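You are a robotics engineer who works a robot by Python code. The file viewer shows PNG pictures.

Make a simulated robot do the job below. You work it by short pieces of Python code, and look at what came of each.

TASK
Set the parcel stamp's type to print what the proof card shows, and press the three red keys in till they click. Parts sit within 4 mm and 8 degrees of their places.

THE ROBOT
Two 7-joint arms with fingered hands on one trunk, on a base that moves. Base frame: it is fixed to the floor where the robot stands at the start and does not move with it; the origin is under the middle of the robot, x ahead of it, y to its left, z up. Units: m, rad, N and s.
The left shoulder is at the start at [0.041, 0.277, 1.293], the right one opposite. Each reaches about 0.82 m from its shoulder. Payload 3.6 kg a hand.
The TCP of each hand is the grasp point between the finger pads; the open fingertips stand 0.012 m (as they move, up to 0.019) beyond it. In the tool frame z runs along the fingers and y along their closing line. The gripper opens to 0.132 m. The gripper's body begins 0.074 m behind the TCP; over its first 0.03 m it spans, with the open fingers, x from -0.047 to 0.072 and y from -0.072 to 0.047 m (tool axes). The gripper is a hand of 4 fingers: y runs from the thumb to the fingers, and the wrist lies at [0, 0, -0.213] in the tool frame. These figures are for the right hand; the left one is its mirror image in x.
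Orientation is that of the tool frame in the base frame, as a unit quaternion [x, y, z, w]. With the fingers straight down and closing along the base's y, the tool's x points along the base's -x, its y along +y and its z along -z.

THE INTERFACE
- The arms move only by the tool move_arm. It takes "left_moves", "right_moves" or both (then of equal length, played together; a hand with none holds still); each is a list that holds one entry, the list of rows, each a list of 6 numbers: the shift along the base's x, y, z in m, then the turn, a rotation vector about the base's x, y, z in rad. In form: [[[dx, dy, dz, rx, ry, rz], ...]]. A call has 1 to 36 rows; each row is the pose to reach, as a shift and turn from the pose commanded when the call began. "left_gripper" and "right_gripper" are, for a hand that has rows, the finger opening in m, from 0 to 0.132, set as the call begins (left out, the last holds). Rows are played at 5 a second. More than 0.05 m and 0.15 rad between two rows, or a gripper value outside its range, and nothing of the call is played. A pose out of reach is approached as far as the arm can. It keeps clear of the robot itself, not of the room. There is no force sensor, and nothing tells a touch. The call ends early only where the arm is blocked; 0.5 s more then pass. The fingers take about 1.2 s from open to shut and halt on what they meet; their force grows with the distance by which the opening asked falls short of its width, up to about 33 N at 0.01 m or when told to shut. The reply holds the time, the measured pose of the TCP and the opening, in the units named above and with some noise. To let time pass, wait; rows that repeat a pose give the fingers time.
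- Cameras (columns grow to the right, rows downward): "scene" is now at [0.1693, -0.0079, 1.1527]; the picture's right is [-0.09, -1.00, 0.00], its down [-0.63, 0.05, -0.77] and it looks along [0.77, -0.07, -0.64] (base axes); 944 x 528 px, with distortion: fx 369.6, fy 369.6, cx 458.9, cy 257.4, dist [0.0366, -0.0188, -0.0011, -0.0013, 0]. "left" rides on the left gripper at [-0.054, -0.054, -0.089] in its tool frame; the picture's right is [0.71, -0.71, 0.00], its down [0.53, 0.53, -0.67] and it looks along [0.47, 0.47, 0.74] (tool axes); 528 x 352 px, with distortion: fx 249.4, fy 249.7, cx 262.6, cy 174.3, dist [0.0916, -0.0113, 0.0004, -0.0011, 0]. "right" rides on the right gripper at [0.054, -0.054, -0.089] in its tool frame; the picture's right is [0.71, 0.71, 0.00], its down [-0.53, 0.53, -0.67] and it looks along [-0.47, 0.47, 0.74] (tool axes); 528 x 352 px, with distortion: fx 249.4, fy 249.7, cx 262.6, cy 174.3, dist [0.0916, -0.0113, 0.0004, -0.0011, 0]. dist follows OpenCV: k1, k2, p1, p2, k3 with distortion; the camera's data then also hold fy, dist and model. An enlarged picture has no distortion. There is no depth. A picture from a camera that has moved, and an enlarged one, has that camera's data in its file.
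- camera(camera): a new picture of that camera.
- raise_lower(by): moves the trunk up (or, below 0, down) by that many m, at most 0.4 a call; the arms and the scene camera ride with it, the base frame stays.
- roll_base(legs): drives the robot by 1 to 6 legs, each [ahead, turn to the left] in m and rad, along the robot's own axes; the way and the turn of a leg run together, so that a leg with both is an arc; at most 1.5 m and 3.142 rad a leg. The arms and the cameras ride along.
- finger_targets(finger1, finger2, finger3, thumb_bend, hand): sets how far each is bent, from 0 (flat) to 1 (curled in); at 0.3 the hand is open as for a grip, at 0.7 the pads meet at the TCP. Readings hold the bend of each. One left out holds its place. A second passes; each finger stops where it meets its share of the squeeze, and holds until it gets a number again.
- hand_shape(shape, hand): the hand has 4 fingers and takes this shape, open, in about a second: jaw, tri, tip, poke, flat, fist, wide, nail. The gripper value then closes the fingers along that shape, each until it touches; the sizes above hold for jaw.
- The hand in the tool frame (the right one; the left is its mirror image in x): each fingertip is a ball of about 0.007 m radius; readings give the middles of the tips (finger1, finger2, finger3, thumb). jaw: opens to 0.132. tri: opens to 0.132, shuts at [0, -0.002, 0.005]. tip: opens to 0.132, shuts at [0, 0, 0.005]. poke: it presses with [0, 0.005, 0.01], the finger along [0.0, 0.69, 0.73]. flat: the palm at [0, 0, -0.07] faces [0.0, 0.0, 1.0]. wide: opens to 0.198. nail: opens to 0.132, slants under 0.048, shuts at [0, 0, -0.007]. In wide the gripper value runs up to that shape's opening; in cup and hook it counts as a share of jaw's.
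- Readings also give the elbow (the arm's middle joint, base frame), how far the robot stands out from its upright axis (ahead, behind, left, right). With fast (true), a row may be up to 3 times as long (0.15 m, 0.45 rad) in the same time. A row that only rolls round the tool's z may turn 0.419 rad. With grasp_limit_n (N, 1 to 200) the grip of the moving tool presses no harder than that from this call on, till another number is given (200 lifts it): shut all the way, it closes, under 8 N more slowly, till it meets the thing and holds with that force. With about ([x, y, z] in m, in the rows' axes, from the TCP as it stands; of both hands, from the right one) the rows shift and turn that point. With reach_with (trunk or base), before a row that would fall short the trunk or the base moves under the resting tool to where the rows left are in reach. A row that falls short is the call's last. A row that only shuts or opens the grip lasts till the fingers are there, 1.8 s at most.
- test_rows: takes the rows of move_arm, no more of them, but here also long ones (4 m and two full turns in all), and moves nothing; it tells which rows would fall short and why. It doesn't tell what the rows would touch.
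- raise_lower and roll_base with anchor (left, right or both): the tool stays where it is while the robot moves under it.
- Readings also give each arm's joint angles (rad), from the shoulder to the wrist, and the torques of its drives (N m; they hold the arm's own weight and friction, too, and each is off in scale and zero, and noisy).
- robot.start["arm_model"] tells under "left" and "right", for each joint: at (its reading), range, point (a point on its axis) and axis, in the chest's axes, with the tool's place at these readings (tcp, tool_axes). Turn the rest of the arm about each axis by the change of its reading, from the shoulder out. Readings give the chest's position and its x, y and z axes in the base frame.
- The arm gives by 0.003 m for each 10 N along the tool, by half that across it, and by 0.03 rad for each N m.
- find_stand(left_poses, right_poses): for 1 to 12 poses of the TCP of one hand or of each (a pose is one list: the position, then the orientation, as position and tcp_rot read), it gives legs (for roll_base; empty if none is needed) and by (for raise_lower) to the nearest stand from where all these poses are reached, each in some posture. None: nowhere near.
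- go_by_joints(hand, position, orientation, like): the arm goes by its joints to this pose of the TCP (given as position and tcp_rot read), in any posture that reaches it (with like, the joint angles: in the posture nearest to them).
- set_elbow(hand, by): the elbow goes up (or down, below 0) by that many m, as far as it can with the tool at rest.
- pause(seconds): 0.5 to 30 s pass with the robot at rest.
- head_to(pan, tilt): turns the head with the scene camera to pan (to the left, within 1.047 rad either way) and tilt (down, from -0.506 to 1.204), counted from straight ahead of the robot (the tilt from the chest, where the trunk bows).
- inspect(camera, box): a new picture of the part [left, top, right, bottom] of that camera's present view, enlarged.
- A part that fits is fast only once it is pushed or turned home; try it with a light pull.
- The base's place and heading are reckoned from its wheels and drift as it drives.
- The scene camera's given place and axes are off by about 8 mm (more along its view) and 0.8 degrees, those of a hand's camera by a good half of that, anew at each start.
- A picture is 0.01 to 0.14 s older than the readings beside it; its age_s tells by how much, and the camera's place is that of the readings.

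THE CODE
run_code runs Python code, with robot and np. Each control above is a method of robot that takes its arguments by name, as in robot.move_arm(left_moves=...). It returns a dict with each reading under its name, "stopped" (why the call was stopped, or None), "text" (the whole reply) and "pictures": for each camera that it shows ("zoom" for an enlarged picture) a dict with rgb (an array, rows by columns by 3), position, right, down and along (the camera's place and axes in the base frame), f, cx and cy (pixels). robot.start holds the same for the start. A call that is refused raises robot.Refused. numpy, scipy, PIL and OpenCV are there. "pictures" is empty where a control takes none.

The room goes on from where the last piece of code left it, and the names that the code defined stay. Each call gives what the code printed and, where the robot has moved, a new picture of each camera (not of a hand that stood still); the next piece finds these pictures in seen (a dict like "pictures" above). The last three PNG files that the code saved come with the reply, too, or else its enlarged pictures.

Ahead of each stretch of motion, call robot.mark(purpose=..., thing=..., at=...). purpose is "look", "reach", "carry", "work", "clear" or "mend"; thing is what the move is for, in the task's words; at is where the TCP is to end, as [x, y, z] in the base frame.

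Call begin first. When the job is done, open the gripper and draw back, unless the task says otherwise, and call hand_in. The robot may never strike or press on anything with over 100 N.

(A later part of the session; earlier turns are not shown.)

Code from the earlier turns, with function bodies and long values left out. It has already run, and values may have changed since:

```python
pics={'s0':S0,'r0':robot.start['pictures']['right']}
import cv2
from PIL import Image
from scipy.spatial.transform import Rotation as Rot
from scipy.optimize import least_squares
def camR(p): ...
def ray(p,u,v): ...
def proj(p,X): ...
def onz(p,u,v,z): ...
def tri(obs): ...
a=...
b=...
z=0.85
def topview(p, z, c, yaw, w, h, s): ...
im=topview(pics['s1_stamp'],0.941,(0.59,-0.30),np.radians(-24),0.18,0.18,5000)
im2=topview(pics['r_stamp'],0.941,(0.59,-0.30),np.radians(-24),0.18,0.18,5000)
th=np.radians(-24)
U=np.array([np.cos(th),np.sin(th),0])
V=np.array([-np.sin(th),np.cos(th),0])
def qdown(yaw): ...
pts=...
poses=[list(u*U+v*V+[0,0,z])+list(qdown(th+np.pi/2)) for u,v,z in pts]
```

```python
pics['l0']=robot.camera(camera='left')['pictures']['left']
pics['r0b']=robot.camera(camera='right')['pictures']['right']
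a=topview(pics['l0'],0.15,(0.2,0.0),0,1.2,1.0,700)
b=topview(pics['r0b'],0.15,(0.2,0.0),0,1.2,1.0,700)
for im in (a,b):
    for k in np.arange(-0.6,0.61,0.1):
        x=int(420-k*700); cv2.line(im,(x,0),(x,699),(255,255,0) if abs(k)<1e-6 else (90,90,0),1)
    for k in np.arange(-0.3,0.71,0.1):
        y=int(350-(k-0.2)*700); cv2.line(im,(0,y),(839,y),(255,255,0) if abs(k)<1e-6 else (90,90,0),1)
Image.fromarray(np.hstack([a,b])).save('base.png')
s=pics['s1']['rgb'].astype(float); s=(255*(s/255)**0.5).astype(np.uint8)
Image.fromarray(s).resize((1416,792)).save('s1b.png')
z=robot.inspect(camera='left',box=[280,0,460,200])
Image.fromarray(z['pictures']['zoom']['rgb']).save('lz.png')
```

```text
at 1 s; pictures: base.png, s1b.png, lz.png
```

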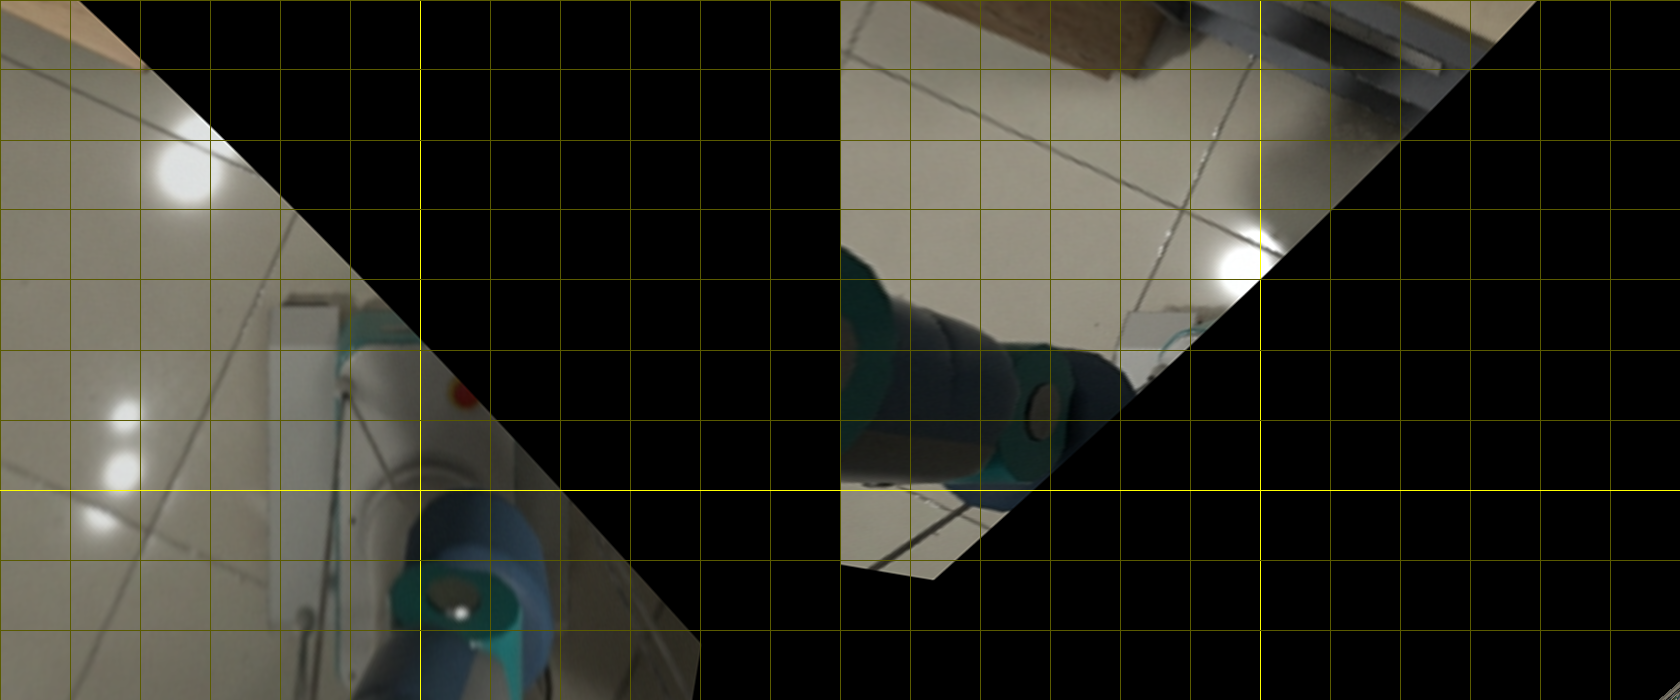

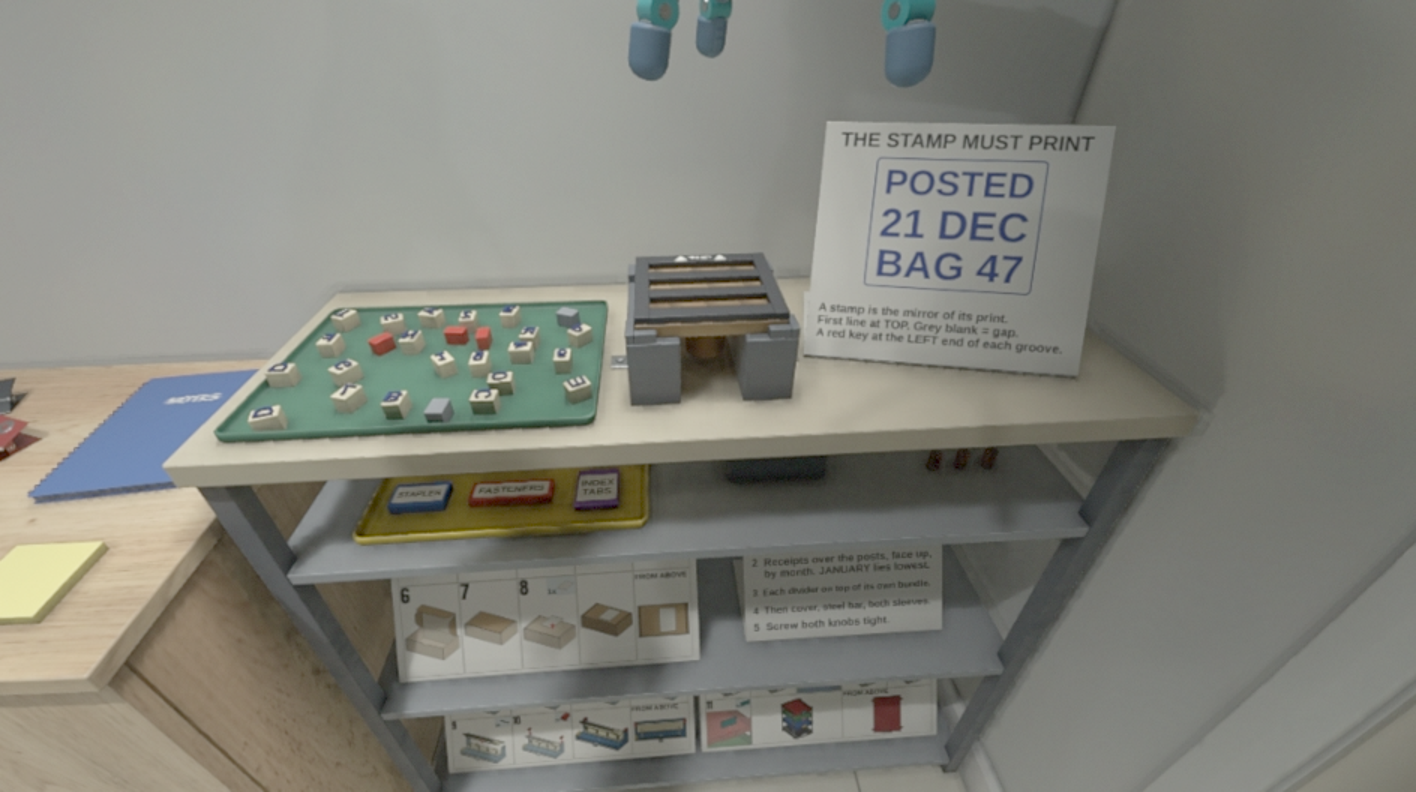

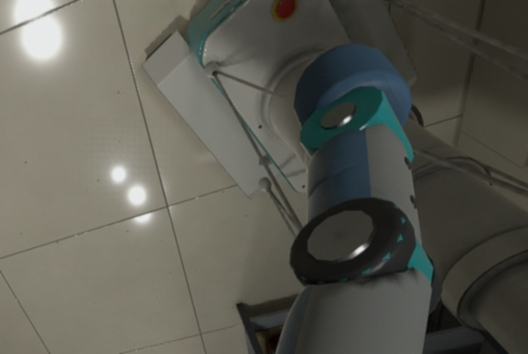

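```python
AM=robot.start['arm_model']
def fk(side,q,chest=(np.array([0.0016,0.0007,1.2723]),np.array([[1,0,-0.0051],[0,1,0],[0.0051,0,1]]).T)):
    m=AM[side]; R=np.eye(3); t=np.zeros(3); P=[]
    for i in range(7):
        p=np.array(m['point'][i]); a=np.array(m['axis'][i]); a/=np.linalg.norm(a)
        P.append(R@p+t)
        Ri=Rot.from_rotvec(a*(q[i]-m['at'][i])).as_matrix()
        t=R@(p-Ri@p)+t; R=R@Ri
    tcp=R@np.array(m['tcp'])+t; Rt=R@np.array(m['tool_axes']).T
    c,Rc=chest
    return Rc@tcp+c,Rc@Rt,np.array(P)@Rc.T+c
for uv in [(633,505),(657,528),(640,512)]:
    X=onz(pics['s1'],*uv,0); print(X@U,X@V)
q0=np.array(robot.start['right_joint angles'])
print(fk('right',q0))
for qt in [[-0.15,-0.12,-0.3,0.75,-1.2,0.3,2.723],[-0.1,-0.1,-0.2,0.6,-1.5,0.0,2.723],[-0.3,-0.15,0.0,0.9,-0.5,0.5,2.723],[0.0,-0.15,-0.2,0.3,-1.5,0.0,2.723]]:
    qt=np.array(qt); print('--',qt)
    for s in np.linspace(0,1,6):
        t,R,P=fk('right',q0+(qt-q0)*s)
        print(round(s,1),'tcp',t,'u,v',round(t@U,3),round(t@V,3),'z axis',R[:,2],'elbow',P[3],round(P[3]@V,3))
```

```text
0.5936740620051659 -0.5004059232663105
0.5357225168780098 -0.5385160265143323
0.5755892302031618 -0.5115228636284935
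(array([ 0.4245, -0.228 ,  1.1271]), array([[-1.    ,  0.0005,  0.0009],
       [ 0.0005,  1.    , -0.0003],
       [-0.0009, -0.0003, -1.    ]]), array([[ 0.0203, -0.2139,  1.2737],
       [ 0.0398, -0.2775,  1.2878],
       [ 0.1064, -0.3433,  1.289 ],
       [ 0.282 , -0.4762,  1.2963],
       [ 0.3456, -0.405 ,  1.3117],
       [ 0.4244, -0.228 ,  1.34  ],
       [ 0.4244, -0.228 ,  1.285 ]]))
-- [-0.15  -0.12  -0.3    0.75  -1.2    0.3    2.723]
0.0 tcp [ 0.4245 -0.228   1.1271] u,v 0.481 -0.036 z axis [ 0.0009 -0.0003 -1.    ] elbow [ 0.282  -0.4762  1.2963] -0.32
0.2 tcp [ 0.4396 -0.1282  1.0495] u,v 0.454 0.062 z axis [-0.1616  0.4677 -0.869 ] elbow [ 0.2876 -0.4454  1.1934] -0.29
0.4 tcp [ 0.4589 -0.0596  0.9784] u,v 0.443 0.132 z axis [-0.1155  0.8218 -0.558 ] elbow [ 0.2514 -0.4076  1.0924] -0.27
0.6 tcp [ 0.4708 -0.0381  0.8775] u,v 0.446 0.157 z axis [ 0.176   0.9349 -0.3082] elbow [ 0.1807 -0.3602  1.0129] -0.256
0.8 tcp [ 0.4209 -0.0506  0.7298] u,v 0.405 0.125 z axis [ 0.505   0.791  -0.3453] elbow [ 0.0908 -0.3024  0.9685] -0.239
1.0 tcp [ 0.2546 -0.0524  0.5807] u,v 0.254 0.056 z axis [ 0.5498  0.5243 -0.6502] elbow [ 0.0015 -0.2362  0.9642] -0.215
-- [-0.1   -0.1   -0.2    0.6   -1.5    0.     2.723]
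0.0 tcp [ 0.4245 -0.228   1.1271] u,v 0.481 -0.036 z axis [ 0.0009 -0.0003 -1.    ] elbow [ 0.282  -0.4762  1.2963] -0.32
0.2 tcp [ 0.4712 -0.13    1.0579] u,v 0.483 0.073 z axis [-0.0504  0.4937 -0.8682] elbow [ 0.2886 -0.4458  1.1971] -0.29
0.4 tcp [ 0.5214 -0.0817  0.9804] u,v 0.51 0.137 z axis [ 0.1027  0.8026 -0.5877] elbow [ 0.256  -0.409   1.0989] -0.27
0.6 tcp [ 0.5419 -0.096   0.8518] u,v 0.534 0.133 z axis [ 0.4237  0.7993 -0.4263] elbow [ 0.1902 -0.3636  1.0196] -0.255
0.8 tcp [ 0.4597 -0.1423  0.6714] u,v 0.478 0.057 z axis [ 0.6417  0.5252 -0.559 ] elbow [ 0.1046 -0.3086  0.9723] -0.239
1.0 tcp [ 0.2301 -0.1582  0.5167] u,v 0.275 -0.051 z axis [ 0.4756  0.1788 -0.8613] elbow [ 0.017  -0.2454  0.9625] -0.217
-- [-0.3   -0.15   0.     0.9   -0.5    0.5    2.723]
0.0 tcp [ 0.4245 -0.228   1.1271] u,v 0.481 -0.036 z axis [ 0.0009 -0.0003 -1.    ] elbow [ 0.282  -0.4762  1.2963] -0.32
0.2 tcp [ 0.4084 -0.116   1.0727] u,v 0.42 0.06 z axis [-0.2826  0.5386 -0.7938] elbow [ 0.284  -0.4468  1.1865] -0.293
0.4 tcp [ 0.4253 -0.0506  1.0511] u,v 0.409 0.127 z axis [-0.2442  0.9295 -0.2763] elbow [ 0.2389 -0.4102  1.0805] -0.278
0.6 tcp [ 0.4732 -0.0635  0.9876] u,v 0.458 0.134 z axis [0.223  0.9623 0.1561] elbow [ 0.156  -0.3628  1.0009] -0.268
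0.8 tcp [ 0.462  -0.1348  0.8268] u,v 0.477 0.065 z axis [0.7792 0.6203 0.0901] elbow [ 0.0544 -0.3034  0.9628] -0.255
1.0 tcp [ 0.2881 -0.1816  0.6239] u,v 0.337 -0.049 z axis [ 0.8769  0.1779 -0.4465] elbow [-0.0421 -0.2338  0.97  ] -0.231
-- [ 0.    -0.15  -0.2    0.3   -1.5    0.     2.723]
0.0 tcp [ 0.4245 -0.228   1.1271] u,v 0.481 -0.036 z axis [ 0.0009 -0.0003 -1.    ] elbow [ 0.282  -0.4762  1.2963] -0.32
0.2 tcp [ 0.488  -0.1341  1.0607] u,v 0.5 0.076 z axis [-0.0313  0.4942 -0.8688] elbow [ 0.2926 -0.4417  1.2007] -0.285
0.4 tcp [ 0.5492 -0.0952  0.9711] u,v 0.54 0.136 z axis [ 0.1391  0.7803 -0.6098] elbow [ 0.2658 -0.4006  1.1053] -0.258
0.6 tcp [ 0.5588 -0.1147  0.818 ] u,v 0.557 0.122 z axis [ 0.4331  0.75   -0.5   ] elbow [ 0.207  -0.3514  1.0271] -0.237
0.8 tcp [ 0.4384 -0.1488  0.6216] u,v 0.461 0.042 z axis [ 0.5587  0.4856 -0.6724] elbow [ 0.1288 -0.2938  0.9787] -0.216
1.0 tcp [ 0.1635 -0.1331  0.4873] u,v 0.204 -0.055 z axis [ 0.2859  0.2009 -0.937 ] elbow [ 0.0476 -0.2295  0.9659] -0.19
at 1 s; pictures: none, as the robot has not moved
```

```python
def ik(side,pos,R,q0,elb=None,w=0.02,chest=None):
    rg=np.array(AM[side]['range'])
    def f(q):
        t,Rt,P=fk(side,q) if chest is None else fk(side,q,chest)
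        e=[*(t-pos),*(0.3*Rot.from_matrix(Rt@R.T).as_rotvec()),*(0.001*(q-q0))]
        if elb is not None: e+=list(w*(P[3]-elb))
        return e
    s=least_squares(f,np.clip(q0,rg[:,0]+.02,rg[:,1]-.02),bounds=(rg[:,0]+.01,rg[:,1]-.01)); return s.x,np.linalg.norm(s.fun[:6])
for pos in [(0.15,-0.30,0.68),(0.16,-0.30,0.75),(0.14,-0.31,0.62)]:
  for yaw in [0,-0.8,0.8]:
    Rr=Rot.from_quat(qdown(yaw)).as_matrix()
    qt,e=ik('right',np.array(pos),Rr,q0,elb=np.array([-0.15,-0.36,1.05]),w=0.05)
    print('--',pos,yaw,qt,round(e,4))
    if yaw==0:
      for s in np.linspace(0,1,6):
        t,R,P=fk('right',q0+(qt-q0)*s)
        print(round(s,1),'tcp',t,'u,v',round(t@U,3),round(t@V,3),'z axis',R[:,2],'elbow',P[3],round(P[3]@V,3))
```

```text
-- (0.15, -0.3, 0.68) 0 [-0.3448  0.611  -0.618   1.8589 -2.8523  1.216   2.1806] 0.0012
0.0 tcp [ 0.4245 -0.228   1.1271] u,v 0.481 -0.036 z axis [ 0.0009 -0.0003 -1.    ] elbow [ 0.282  -0.4762  1.2963] -0.32
0.2 tcp [ 0.4265 -0.2311  1.0152] u,v 0.484 -0.038 z axis [ 0.0027  0.0607 -0.9982] elbow [ 0.2631 -0.4824  1.2056] -0.334
0.4 tcp [ 0.3989 -0.2391  0.9077] u,v 0.462 -0.056 z axis [ 0.0119  0.1061 -0.9943] elbow [ 0.2123 -0.4852  1.1225] -0.357
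0.6 tcp [ 0.3427 -0.2534  0.8116] u,v 0.416 -0.092 z axis [ 0.0234  0.1183 -0.9927] elbow [ 0.1341 -0.4813  1.0583] -0.385
0.8 tcp [ 0.2592 -0.2743  0.7334] u,v 0.348 -0.145 z axis [ 0.0245  0.0847 -0.9961] elbow [ 0.037  -0.468   1.0221] -0.412
1.0 tcp [ 0.1502 -0.3004  0.6801] u,v 0.259 -0.213 z axis [-0.0019  0.0032 -1.    ] elbow [-0.0674 -0.4438  1.0192] -0.433
-- (0.15, -0.3, 0.68) -0.8 [-0.3451  0.6109 -0.6177  1.8589 -2.8523  1.2159  2.9802] 0.0012
-- (0.15, -0.3, 0.68) 0.8 [-0.3444  0.6113 -0.6188  1.8589 -2.8523  1.216   1.3814] 0.0012
-- (0.16, -0.3, 0.75) 0 [-0.4306  0.5532 -0.4435  2.1135 -2.8523  1.4692  2.0712] 0.0007
0.0 tcp [ 0.4245 -0.228   1.1271] u,v 0.481 -0.036 z axis [ 0.0009 -0.0003 -1.    ] elbow [ 0.282  -0.4762  1.2963] -0.32
0.2 tcp [ 0.4125 -0.2258  1.0216] u,v 0.469 -0.038 z axis [-0.0067  0.0526 -0.9986] elbow [ 0.2623 -0.4813  1.2006] -0.333
0.4 tcp [ 0.3776 -0.2261  0.9283] u,v 0.437 -0.053 z axis [-0.002   0.1134 -0.9936] elbow [ 0.2073 -0.4825  1.1135] -0.357
0.6 tcp [ 0.3243 -0.2354  0.8506] u,v 0.392 -0.083 z axis [ 0.0148  0.1451 -0.9893] elbow [ 0.1221 -0.4761  1.0483] -0.385
0.8 tcp [ 0.253  -0.2595  0.79  ] u,v 0.337 -0.134 z axis [ 0.0265  0.1137 -0.9932] elbow [ 0.0174 -0.459   1.0152] -0.412
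1.0 tcp [ 0.16   -0.3003  0.7501] u,v 0.268 -0.209 z axis [-0.0008  0.0019 -1.    ] elbow [-0.0926 -0.4297  1.0199] -0.43
-- (0.16, -0.3, 0.75) -0.8 [-0.4309  0.5532 -0.4433  2.1136 -2.8523  1.4691  2.871 ] 0.0007
-- (0.16, -0.3, 0.75) 0.8 [-0.4303  0.5535 -0.4441  2.1135 -2.8523  1.4692  1.2719] 0.0007
-- (0.14, -0.31, 0.62) 0 [-0.2932  0.5762 -0.6818  1.6002 -2.8523  1.0121  2.1693] 0.0014
0.0 tcp [ 0.4245 -0.228   1.1271] u,v 0.481 -0.036 z axis [ 0.0009 -0.0003 -1.    ] elbow [ 0.282  -0.4762  1.2963] -0.32
0.2 tcp [ 0.4407 -0.2302  1.0117] u,v 0.496 -0.031 z axis [ 0.0149  0.0832 -0.9964] elbow [ 0.2655 -0.4801  1.2064] -0.331
0.4 tcp [ 0.4228 -0.2426  0.8933] u,v 0.485 -0.05 z axis [ 0.0354  0.127  -0.9913] elbow [ 0.2179 -0.4806  1.123 ] -0.35
0.6 tcp [ 0.3668 -0.2633  0.7811] u,v 0.442 -0.091 z axis [ 0.0495  0.1242 -0.991 ] elbow [ 0.1431 -0.4747  1.0569] -0.375
0.8 tcp [ 0.2715 -0.2882  0.6861] u,v 0.365 -0.153 z axis [ 0.041   0.0784 -0.9961] elbow [ 0.0491 -0.4598  1.0172] -0.4
1.0 tcp [ 0.1402 -0.3105  0.6201] u,v 0.254 -0.227 z axis [-0.0022  0.0037 -1.    ] elbow [-0.0531 -0.4343  1.0093] -0.418
-- (0.14, -0.31, 0.62) -0.8 [-0.2936  0.5761 -0.6814  1.6002 -2.8523  1.012   2.9688] 0.0014
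-- (0.14, -0.31, 0.62) 0.8 [-0.2927  0.5766 -0.6828  1.6002 -2.8523  1.012   1.3704] 0.0014
at 1 s; pictures: none, as the robot has not moved
```

```python
from scipy.optimize import minimize
rg=np.array(AM['right']['range'])
def handpts(t,R):
    L=np.array([[.08,0,.012],[-.08,0,.012],[0,.08,.012],[0,-.08,.012],[.07,-.07,-.1],[0,0,-.213],[.06,.06,-.08],[-.06,.06,-.08],[-.06,-.06,-.08]])
    return L@R.T+t
def cost(q):
    c=0.02*np.sum((q-q0)**2)
    for s in np.linspace(0.1,1,10):
        t,R,P=fk('right',q0+(q-q0)*s); H=handpts(t,R)
        d=np.maximum(0.535-H@U,H[:,2]-0.95); c+=2000*np.sum(np.maximum(0.07-d,0)**2)
        c+=2000*max(-0.39-P[3]@V,0)**2
        c+=2000*np.sum(np.maximum(0.24-np.hypot(H[:,0],H[:,1]),0)**2)
    c+=2000*np.sum(np.maximum(H[:,0]-0.22,0)**2)+2000*max(-0.34-P[3][1],0)**2+2000*np.sum(np.maximum(-0.39-H[:,1],0)**2)+2000*max(P[3][1]+0.30,0)**2
    return c
best=None
for qi in [[-0.3,0.2,-0.3,0.9,-1.5,0.3,2.72],[-0.4,0.2,-0.1,1.4,-2.6,1.0,2.72]]:
    s=minimize(cost,qi,bounds=[(a+0.1,b-0.1) for a,b in rg]); print(s.fun,s.x)
    if best is None or s.fun<best.fun: best=s
qt=best.x
for s in np.linspace(0,1,6):
    t,R,P=fk('right',q0+(qt-q0)*s)
    print(round(s,1),'tcp',t,'u,v',round(t@U,3),round(t@V,3),'z axis',R[:,2],'elbow',P[3],round(P[3]@V,3))
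```

```text
0.13630977250891027 [-0.6719  0.2456 -0.0628  1.3819 -0.5927  1.257   2.902 ]
0.1423132457077236 [-0.7258  0.1679  0.1838  2.3141 -2.2771  1.54    2.621 ]
0.0 tcp [ 0.4245 -0.228   1.1271] u,v 0.481 -0.036 z axis [ 0.0009 -0.0003 -1.    ] elbow [ 0.282  -0.4762  1.2963] -0.32
0.2 tcp [ 0.3651 -0.1717  1.0418] u,v 0.403 -0.008 z axis [-0.3826  0.3728 -0.8454] elbow [ 0.263  -0.4714  1.181 ] -0.324
0.4 tcp [ 0.3151 -0.1325  0.9967] u,v 0.342 0.007 z axis [-0.5239  0.7345 -0.4313] elbow [ 0.1934 -0.4602  1.0773] -0.342
0.6 tcp [ 0.2887 -0.1302  0.9617] u,v 0.317 -0.001 z axis [-0.284   0.9581  0.0386] elbow [ 0.084  -0.4366  1.0083] -0.365
0.8 tcp [ 0.2591 -0.177   0.9034] u,v 0.309 -0.056 z axis [0.2565 0.9229 0.2871] elbow [-0.0441 -0.3967  0.9889] -0.38
1.0 tcp [ 0.1691 -0.2631  0.8227] u,v 0.262 -0.172 z axis [0.7916 0.5915 0.1534] elbow [-0.1644 -0.34    1.0229] -0.377
at 1 s; pictures: none, as the robot has not moved
```

```python
t,R,P=fk('right',qt)
robot.mark(purpose='reach',thing='type tray and stamp (tuck the idle arm clear of the wall)',at=[float(x) for x in t])
r=robot.go_by_joints(hand='right',position=[float(x) for x in t],orientation=[float(x) for x in Rot.from_matrix(R).as_quat()],like=[float(x) for x in qt])
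print(r['stopped'],r['right_position'],r['right_elbow'],r['right_joint angles'],r['stands out'])
robot.mark(purpose='reach',thing='type pieces on the tray',at=[0.44,0.2,1.14])
r=robot.hand_shape(shape='tip',hand='left')
rows=[list(np.array([-0.07,0.03,-0.03,0,0,0])*s) for s in (0.2,0.5,0.8,1.0)]
r=robot.move_arm(left_moves=[rows],left_gripper=0.034)
print(r['text'])
```

```text
Traceback (most recent call last):
  File "code12", line 4, in <module>
    r=robot.go_by_joints(hand='right',position=[float(x) for x in t],orientation=[float(x) for x in Rot.from_matrix(R).as_quat()],like=[float(x) for x in qt])
Refused: it found no way there; nothing moved
at 1 s; pictures: scene
```

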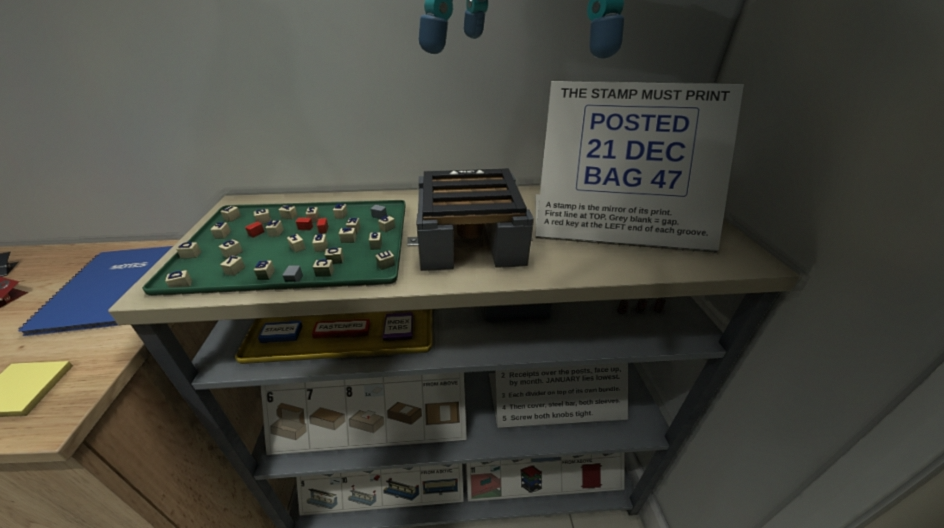

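```python
def cost(q):
    c=0.02*np.sum((q-q0)**2)
    for s in np.linspace(0.1,1,10):
        t,R,P=fk('right',q0+(q-q0)*s); H=handpts(t,R)
        d=np.maximum(0.535-H@U,H[:,2]-0.95); c+=2000*np.sum(np.maximum(0.05-d,0)**2)
        c+=2000*max(-0.40-P[3]@V,0)**2
        c+=2000*np.sum(np.maximum(0.29-np.hypot(H[:,0],H[:,1]),0)**2)
    c+=2000*np.sum(np.maximum(H[:,0]-0.23,0)**2)+2000*max(-0.36-P[3][1],0)**2+2000*np.sum(np.maximum(-0.42-H[:,1],0)**2)+2000*max(P[3][1]+0.33,0)**2
    c+=wd*(1+R[2,2])
    return c
cands=[]
for wd in (0,0.1):
  for qi in [[-0.3,0.2,-0.3,0.9,-1.5,0.3,2.6],[-0.4,0.2,-0.1,1.4,-2.5,1.0,2.6]]:
    s=minimize(cost,qi,bounds=[(a+0.3,b-0.3) for a,b in rg]); print('==',s.fun,s.x); cands.append(s.x)
    for k in np.linspace(0.25,1,4):
        t,R,P=fk('right',q0+(s.x-q0)*k)
        print(round(k,2),'tcp',t,'u,v',round(t@U,3),round(t@V,3),'z axis',R[:,2],'elbow',P[3],round(P[3]@V,3))
```

```text
== 0.13549913584594617 [-0.5892  0.2972 -0.0521  1.2325 -0.5937  1.0851  2.702 ]
0.25 tcp [ 0.3719 -0.1602  1.0325] u,v 0.405 0.005 z axis [-0.3953  0.5067 -0.7662] elbow [ 0.2527 -0.4711  1.1599] -0.328
0.5 tcp [ 0.3435 -0.1353  0.9735] u,v 0.369 0.016 z axis [-0.3301  0.9158 -0.2287] elbow [ 0.1539 -0.4554  1.0469] -0.353
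0.75 tcp [ 0.3183 -0.1889  0.8845] u,v 0.368 -0.043 z axis [0.2551 0.9588 0.1248] elbow [ 0.009  -0.4198  0.9925] -0.38
1.0 tcp [ 0.1869 -0.3074  0.755 ] u,v 0.296 -0.205 z axis [ 0.8448  0.5289 -0.0808] elbow [-0.1412 -0.36    1.0136] -0.386
== 0.13660732786184035 [-0.7438  0.2584  0.1112  1.8863 -1.9873  1.0077  2.702 ]
0.25 tcp [ 0.392  -0.1648  1.0154] u,v 0.425 0.009 z axis [-0.134  0.39  -0.911] elbow [ 0.2467 -0.4719  1.1508] -0.331
0.5 tcp [ 0.3557 -0.1449  0.9318] u,v 0.384 0.012 z axis [-0.0703  0.7107 -0.7   ] elbow [ 0.1326 -0.4549  1.036 ] -0.362
0.75 tcp [ 0.3006 -0.197   0.8403] u,v 0.355 -0.058 z axis [ 0.2132  0.7752 -0.5947] elbow [-0.0284 -0.4138  0.9934] -0.39
1.0 tcp [ 0.1526 -0.3122  0.7482] u,v 0.266 -0.223 z axis [ 0.4206  0.5073 -0.7522] elbow [-0.1842 -0.3446  1.0387] -0.39
== 0.19061598259007317 [-0.7385  0.2998 -0.0623  1.633  -1.2558  0.4899  2.702 ]
0.25 tcp [ 0.3833 -0.1414  1.0182] u,v 0.408 0.027 z axis [-0.2283  0.5367 -0.8123] elbow [ 0.2456 -0.4737  1.1518] -0.333
0.5 tcp [ 0.3621 -0.1101  0.9486] u,v 0.376 0.047 z axis [-0.0668  0.9066 -0.4167] elbow [ 0.1319 -0.4584  1.0383] -0.365
0.75 tcp [ 0.3351 -0.1752  0.8495] u,v 0.377 -0.024 z axis [ 0.447   0.8564 -0.2585] elbow [-0.0277 -0.4192  0.9959] -0.394
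1.0 tcp [ 0.1833 -0.3197  0.7228] u,v 0.297 -0.218 z axis [ 0.7554  0.3547 -0.551 ] elbow [-0.1828 -0.3525  1.0398] -0.396
== 0.16043491409406185 [-0.739   0.2033  0.1733  1.9697 -2.121   1.1372  2.702 ]
0.25 tcp [ 0.3918 -0.1642  1.0192] u,v 0.425 0.009 z axis [-0.1149  0.3676 -0.9229] elbow [ 0.2484 -0.4687  1.149 ] -0.327
0.5 tcp [ 0.3565 -0.1453  0.9397] u,v 0.385 0.012 z axis [-0.0543  0.6782 -0.7329] elbow [ 0.1343 -0.4483  1.0321] -0.355
0.75 tcp [ 0.3025 -0.2011  0.8507] u,v 0.358 -0.061 z axis [ 0.2058  0.7381 -0.6426] elbow [-0.0273 -0.4033  0.9885] -0.38
1.0 tcp [ 0.1514 -0.3195  0.7602] u,v 0.268 -0.23 z axis [ 0.3708  0.4718 -0.8   ] elbow [-0.1826 -0.33    1.034 ] -0.376
at 1 s; pictures: none, as the robot has not moved
```

```python
FL=lambda a:[float(x) for x in a]
ok=False
for i in (1,3,2,0):
    qt=cands[i]; t,R,P=fk('right',qt)
    robot.mark(purpose='reach',thing='type tray and stamp (tuck the idle arm clear of the wall)',at=FL(t))
    try:
        r=robot.go_by_joints(hand='right',position=FL(t),orientation=FL(Rot.from_matrix(R).as_quat()),like=FL(qt)); ok=True
        print(i,r['stopped'],r['right_position'],r['right_elbow'],r['right_joint angles'],r['stands out']); break
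    except robot.Refused as e: print(i,e)
if ok:
    robot.mark(purpose='reach',thing='type pieces on the tray',at=[0.44,0.2,1.14])
    r=robot.hand_shape(shape='tip',hand='left')
    rows=[FL(np.array([-0.07,0.03,-0.03,0,0,0])*s) for s in (0.2,0.5,0.8,1.0)]
    r=robot.move_arm(left_moves=[rows],left_gripper=0.034)
    print(r['text'])
```

```text
1 None [0.1528, -0.3119, 0.7481] [-0.1849, -0.3479, 1.0381] [-0.749, 0.26, 0.106, 1.894, -1.991, 1.002, 2.707] [0.589, 0.25, 0.464, 0.481]
t: 9.3
left_position: [0.4375, 0.2017, 1.1441]
left_tcp_rot: [0.001, 1.0, -0.001, -0.001]
left_finger_gap: 0.0362
left_shape: tip
left_bend: [0.07, 0.69, 0.07, 0.58]
left_fingertips: [[-0.0945, 0.0001, -0.0085], [0.0002, 0.0128, 0.0007], [0.0946, -0.0006, -0.0082], [0.0007, -0.0228, 0.0015]]
left_joint angles: [1.44, 0.99, -1.112, 1.845, -1.445, 1.682, -0.407]
left_joint torques: [11.13, 5.09, 6.05, -0.32, 0.01, -0.07, 0.08]
left_elbow: [0.2977, 0.452, 1.3249]
right_position: [0.1525, -0.3119, 0.748]
right_tcp_rot: [0.72, 0.598, 0.345, -0.065]
right_finger_gap: 0.1318
right_shape: jaw
right_bend: [0.3, 0.3, 0.3, 0.3]
right_fingertips: [[0.0723, 0.0, 0.0046], [-0.0002, 0.0718, 0.0052], [-0.0721, -0.0006, 0.0049], [-0.0003, -0.0726, 0.0059]]
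right_joint angles: [-0.749, 0.26, 0.106, 1.894, -1.991, 1.002, 2.707]
right_joint torques: [-3.14, 2.35, 1.06, 5.74, 0.34, -0.01, -0.03]
right_elbow: [-0.1849, -0.3479, 1.0381]
left joints allow a turn about the tool's z of: [2.618, -3.491]
trunk travel left (down, up): [-0.55, 0.126]
robot x, y, heading: [-0.0003, -0.0064, -0.002]
stands out: [0.542, 0.251, 0.518, 0.482]
chest position: [0.0018, -0.0009, 1.2731]
chest axes: [[1.0, 0.0, -0.0045], [0.0, 1.0, 0.0], [0.0045, 0.0, 1.0]]
head pan, tilt: [-0.501, 0.602]
at 9 s; pictures: scene, right, left
```

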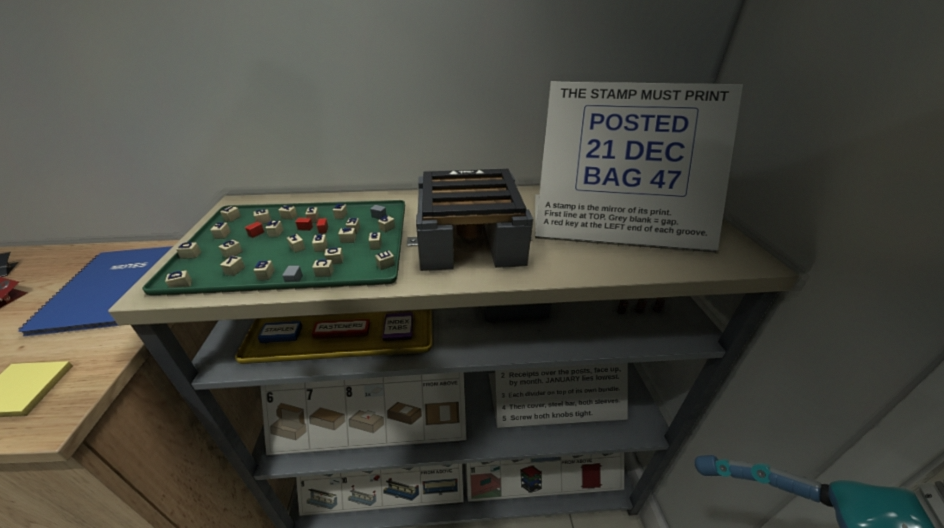

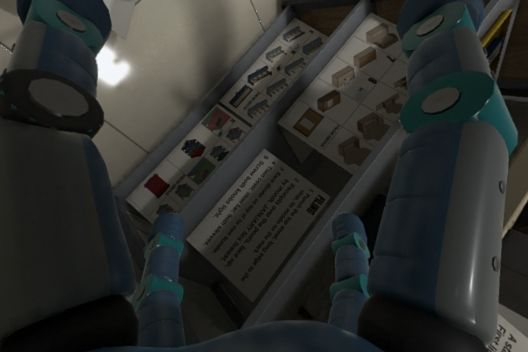

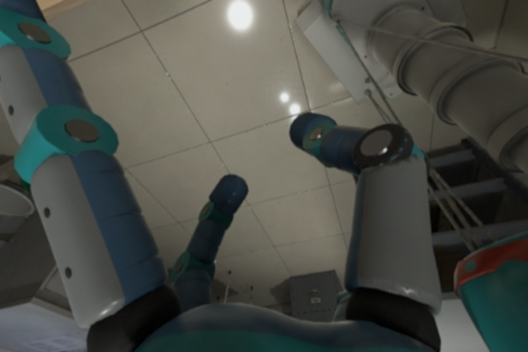

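```python
for uv in [(745,0),(718,80)]:
    o,d=ray(pics['s1'],*uv)
    for uw in (0.87,0.90):
        X=o+d*(uw-o@U)/(d@U); print(uv,uw,X@V,X[2])
pics['r1']=seen['right']
X,res=tri([(pics['r1'],113,187),(pics['s1'],633,512)]); print(X,X@U,X@V,res)
robot.mark(purpose='reach',thing='type tray and stamp',at=[0.68,-0.14,1.144])
r=robot.roll_base(legs=[[0.217,-0.59]])
print(r['text'])
```

```text
(745, 0) 0.87 -0.5045356431978023 1.1590907684574991
(745, 0) 0.9 -0.5270344788966479 1.1590051040514793
(718, 80) 0.87 -0.5077114998337865 1.0398466093953576
(718, 80) 0.9 -0.5303457394751699 1.034676921649406
[ 0.2894 -0.566   0.1865] 0.49460735703540704 -0.3993969705597151 [np.float64(17.1), np.float64(17.1)]
t: 11.7
left_position: [0.6916, -0.1219, 1.1437]
left_tcp_rot: [0.286, 0.958, -0.001, -0.001]
left_finger_gap: 0.0336
left_shape: tip
left_bend: [0.07, 0.6, 0.07, 0.6]
left_fingertips: [[-0.0939, 0.0, -0.0077], [-0.0003, 0.0232, 0.0052], [0.0944, -0.0003, -0.007], [0.0, -0.0238, 0.0051]]
left_joint angles: [1.44, 0.99, -1.112, 1.845, -1.445, 1.682, -0.407]
left_joint torques: [11.02, 3.84, 6.32, -0.75, -0.03, -0.05, 0.05]
left_elbow: [0.7108, 0.1663, 1.3222]
right_position: [0.1682, -0.3956, 0.7485]
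right_tcp_rot: [0.862, 0.365, 0.35, 0.037]
right_finger_gap: 0.1318
right_shape: jaw
right_bend: [0.3, 0.3, 0.3, 0.3]
right_fingertips: [[0.0723, 0.0, 0.0046], [-0.0002, 0.0718, 0.0052], [-0.0721, -0.0006, 0.0049], [-0.0003, -0.0726, 0.0059]]
right_joint angles: [-0.75, 0.262, 0.106, 1.894, -1.99, 1.002, 2.705]
right_joint torques: [-2.97, 2.88, 0.67, 5.64, 0.39, -0.07, -0.06]
right_elbow: [-0.1326, -0.2398, 1.041]
trunk travel left (down, up): [-0.55, 0.126]
robot x, y, heading: [0.2117, -0.0506, -0.58]
stands out: [0.542, 0.258, 0.518, 0.482]
chest position: [0.2153, -0.0518, 1.2739]
chest axes: [[0.8344, -0.5511, -0.005], [0.5511, 0.8344, -0.0002], [0.0043, -0.0026, 1.0]]
head pan, tilt: [-0.501, 0.602]
at 12 s; pictures: scene, right, left
```

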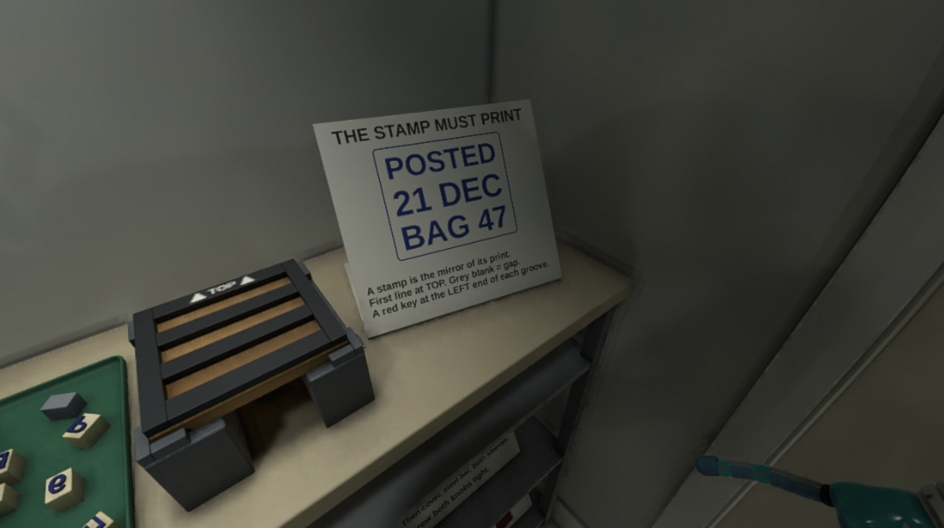

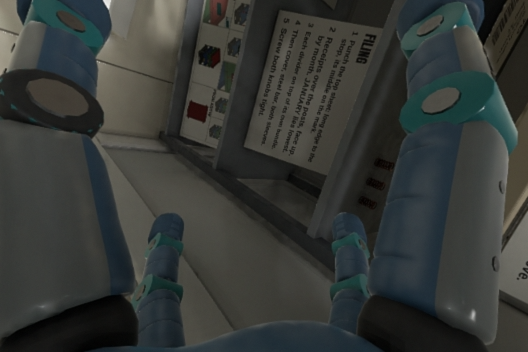

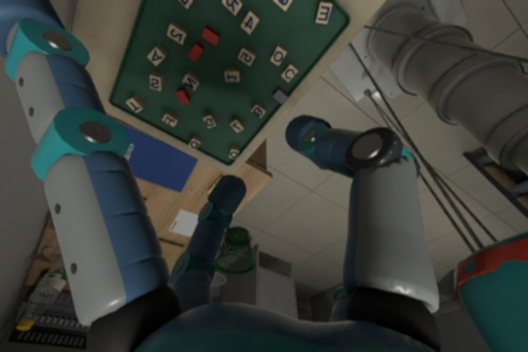

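```python
P2={}
P2['sA']=seen['scene']; P2['l1']=seen['left']
P2['sA_stamp']=robot.inspect(camera='scene',box=[115,245,390,460])['pictures']['zoom']
P2['l1_a']=robot.inspect(camera='left',box=[100,0,250,100])['pictures']['zoom']
P2['l1_b']=robot.inspect(camera='left',box=[210,0,360,100])['pictures']['zoom']
P2['l1_c']=robot.inspect(camera='left',box=[105,70,255,170])['pictures']['zoom']
P2['l1_d']=robot.inspect(camera='left',box=[180,60,330,160])['pictures']['zoom']
robot.mark(purpose='look',thing='type tray and stamp',at=[0.6916,-0.1219,1.1437])
r=robot.head_to(pan=0.45,tilt=0.78)
print(r['head pan, tilt'])
```

```text
[0.45, 0.78]
at 13 s; pictures: scene, 033_zoom.png, 034_zoom.png, 035_zoom.png
```

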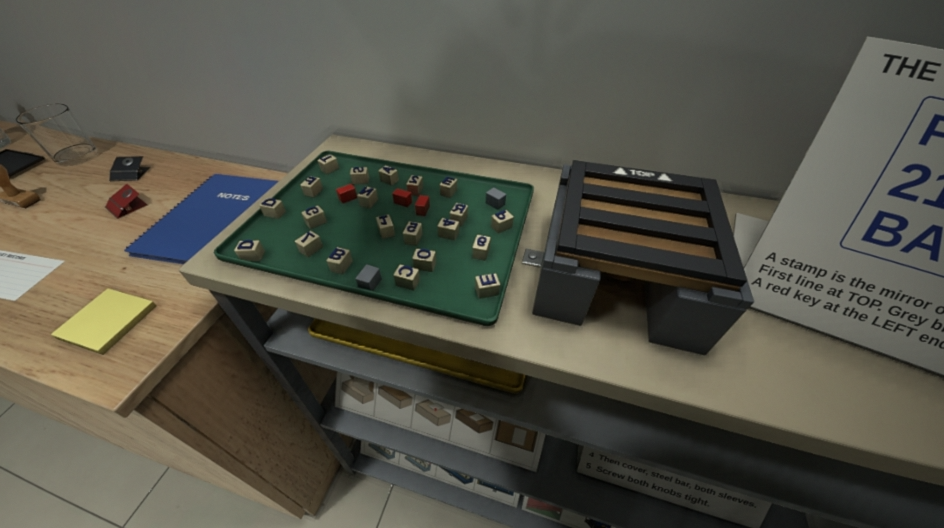

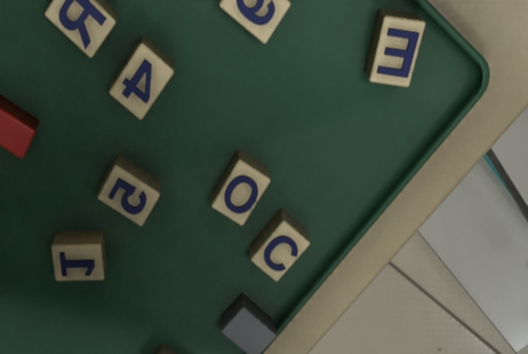

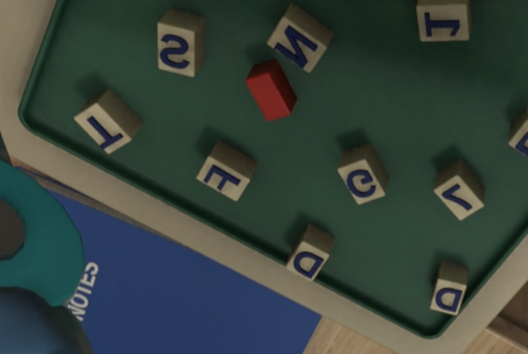

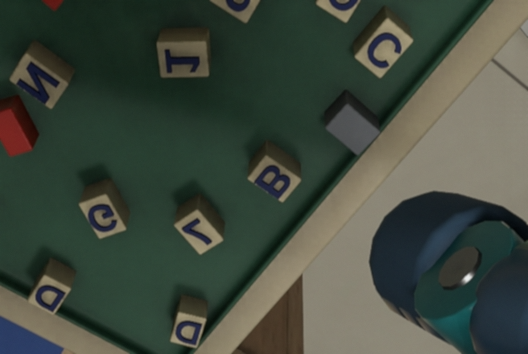

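```python
P2['sB']=seen['scene']
def Z(cam,box): return robot.inspect(camera=cam,box=[int(b) for b in box])['pictures']['zoom']
P2['sB_stamp']=Z('scene',[540,150,760,300])
P2['sB_t1']=Z('scene',[245,140,405,230])
P2['sB_t2']=Z('scene',[370,155,530,245])
P2['sB_t3']=Z('scene',[225,205,385,295])
P2['sB_t4']=Z('scene',[350,215,510,305])
def inside(p,X):
    q=proj(p,X); h,w=p['rgb'].shape[:2]
    return np.minimum(np.minimum(q[:,0],w-1-q[:,0]),np.minimum(q[:,1],h-1-q[:,1]))
def mosaic(ps,z,c,yaw,w,h,s):
    fw=np.array([np.cos(yaw),np.sin(yaw),0]); rt=np.array([np.sin(yaw),-np.cos(yaw),0])
    W,H=int(w*s),int(h*s)
    uu,vv=np.meshgrid((np.arange(W)-W/2)/s,(H/2-np.arange(H))/s)
    X=np.array([c[0],c[1],z])+uu.reshape(-1,1)*rt+vv.reshape(-1,1)*fw
    sc=np.array([inside(p,X).reshape(H,W) for p in ps]); k=sc.argmax(0)
    out=np.zeros((H,W,3),np.uint8)
    for i,p in enumerate(ps): out[k==i]=topview(p,z,c,yaw,w,h,s)[k==i]
    return out
C=0.69*U+0.23*V
a=mosaic([P2['sB_t%d'%i] for i in (1,2,3,4)],0.869,C,th,0.34,0.25,4000)
b=mosaic([P2['l1_'+i] for i in 'abcd'],0.869,C,th,0.34,0.25,4000)
Image.fromarray(a).save('a.png');Image.fromarray(b).save('b.png');Image.fromarray(P2['sB_stamp']['rgb']).save('c.png')
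```

```text
at 13 s; pictures: a.png, b.png, c.png
```

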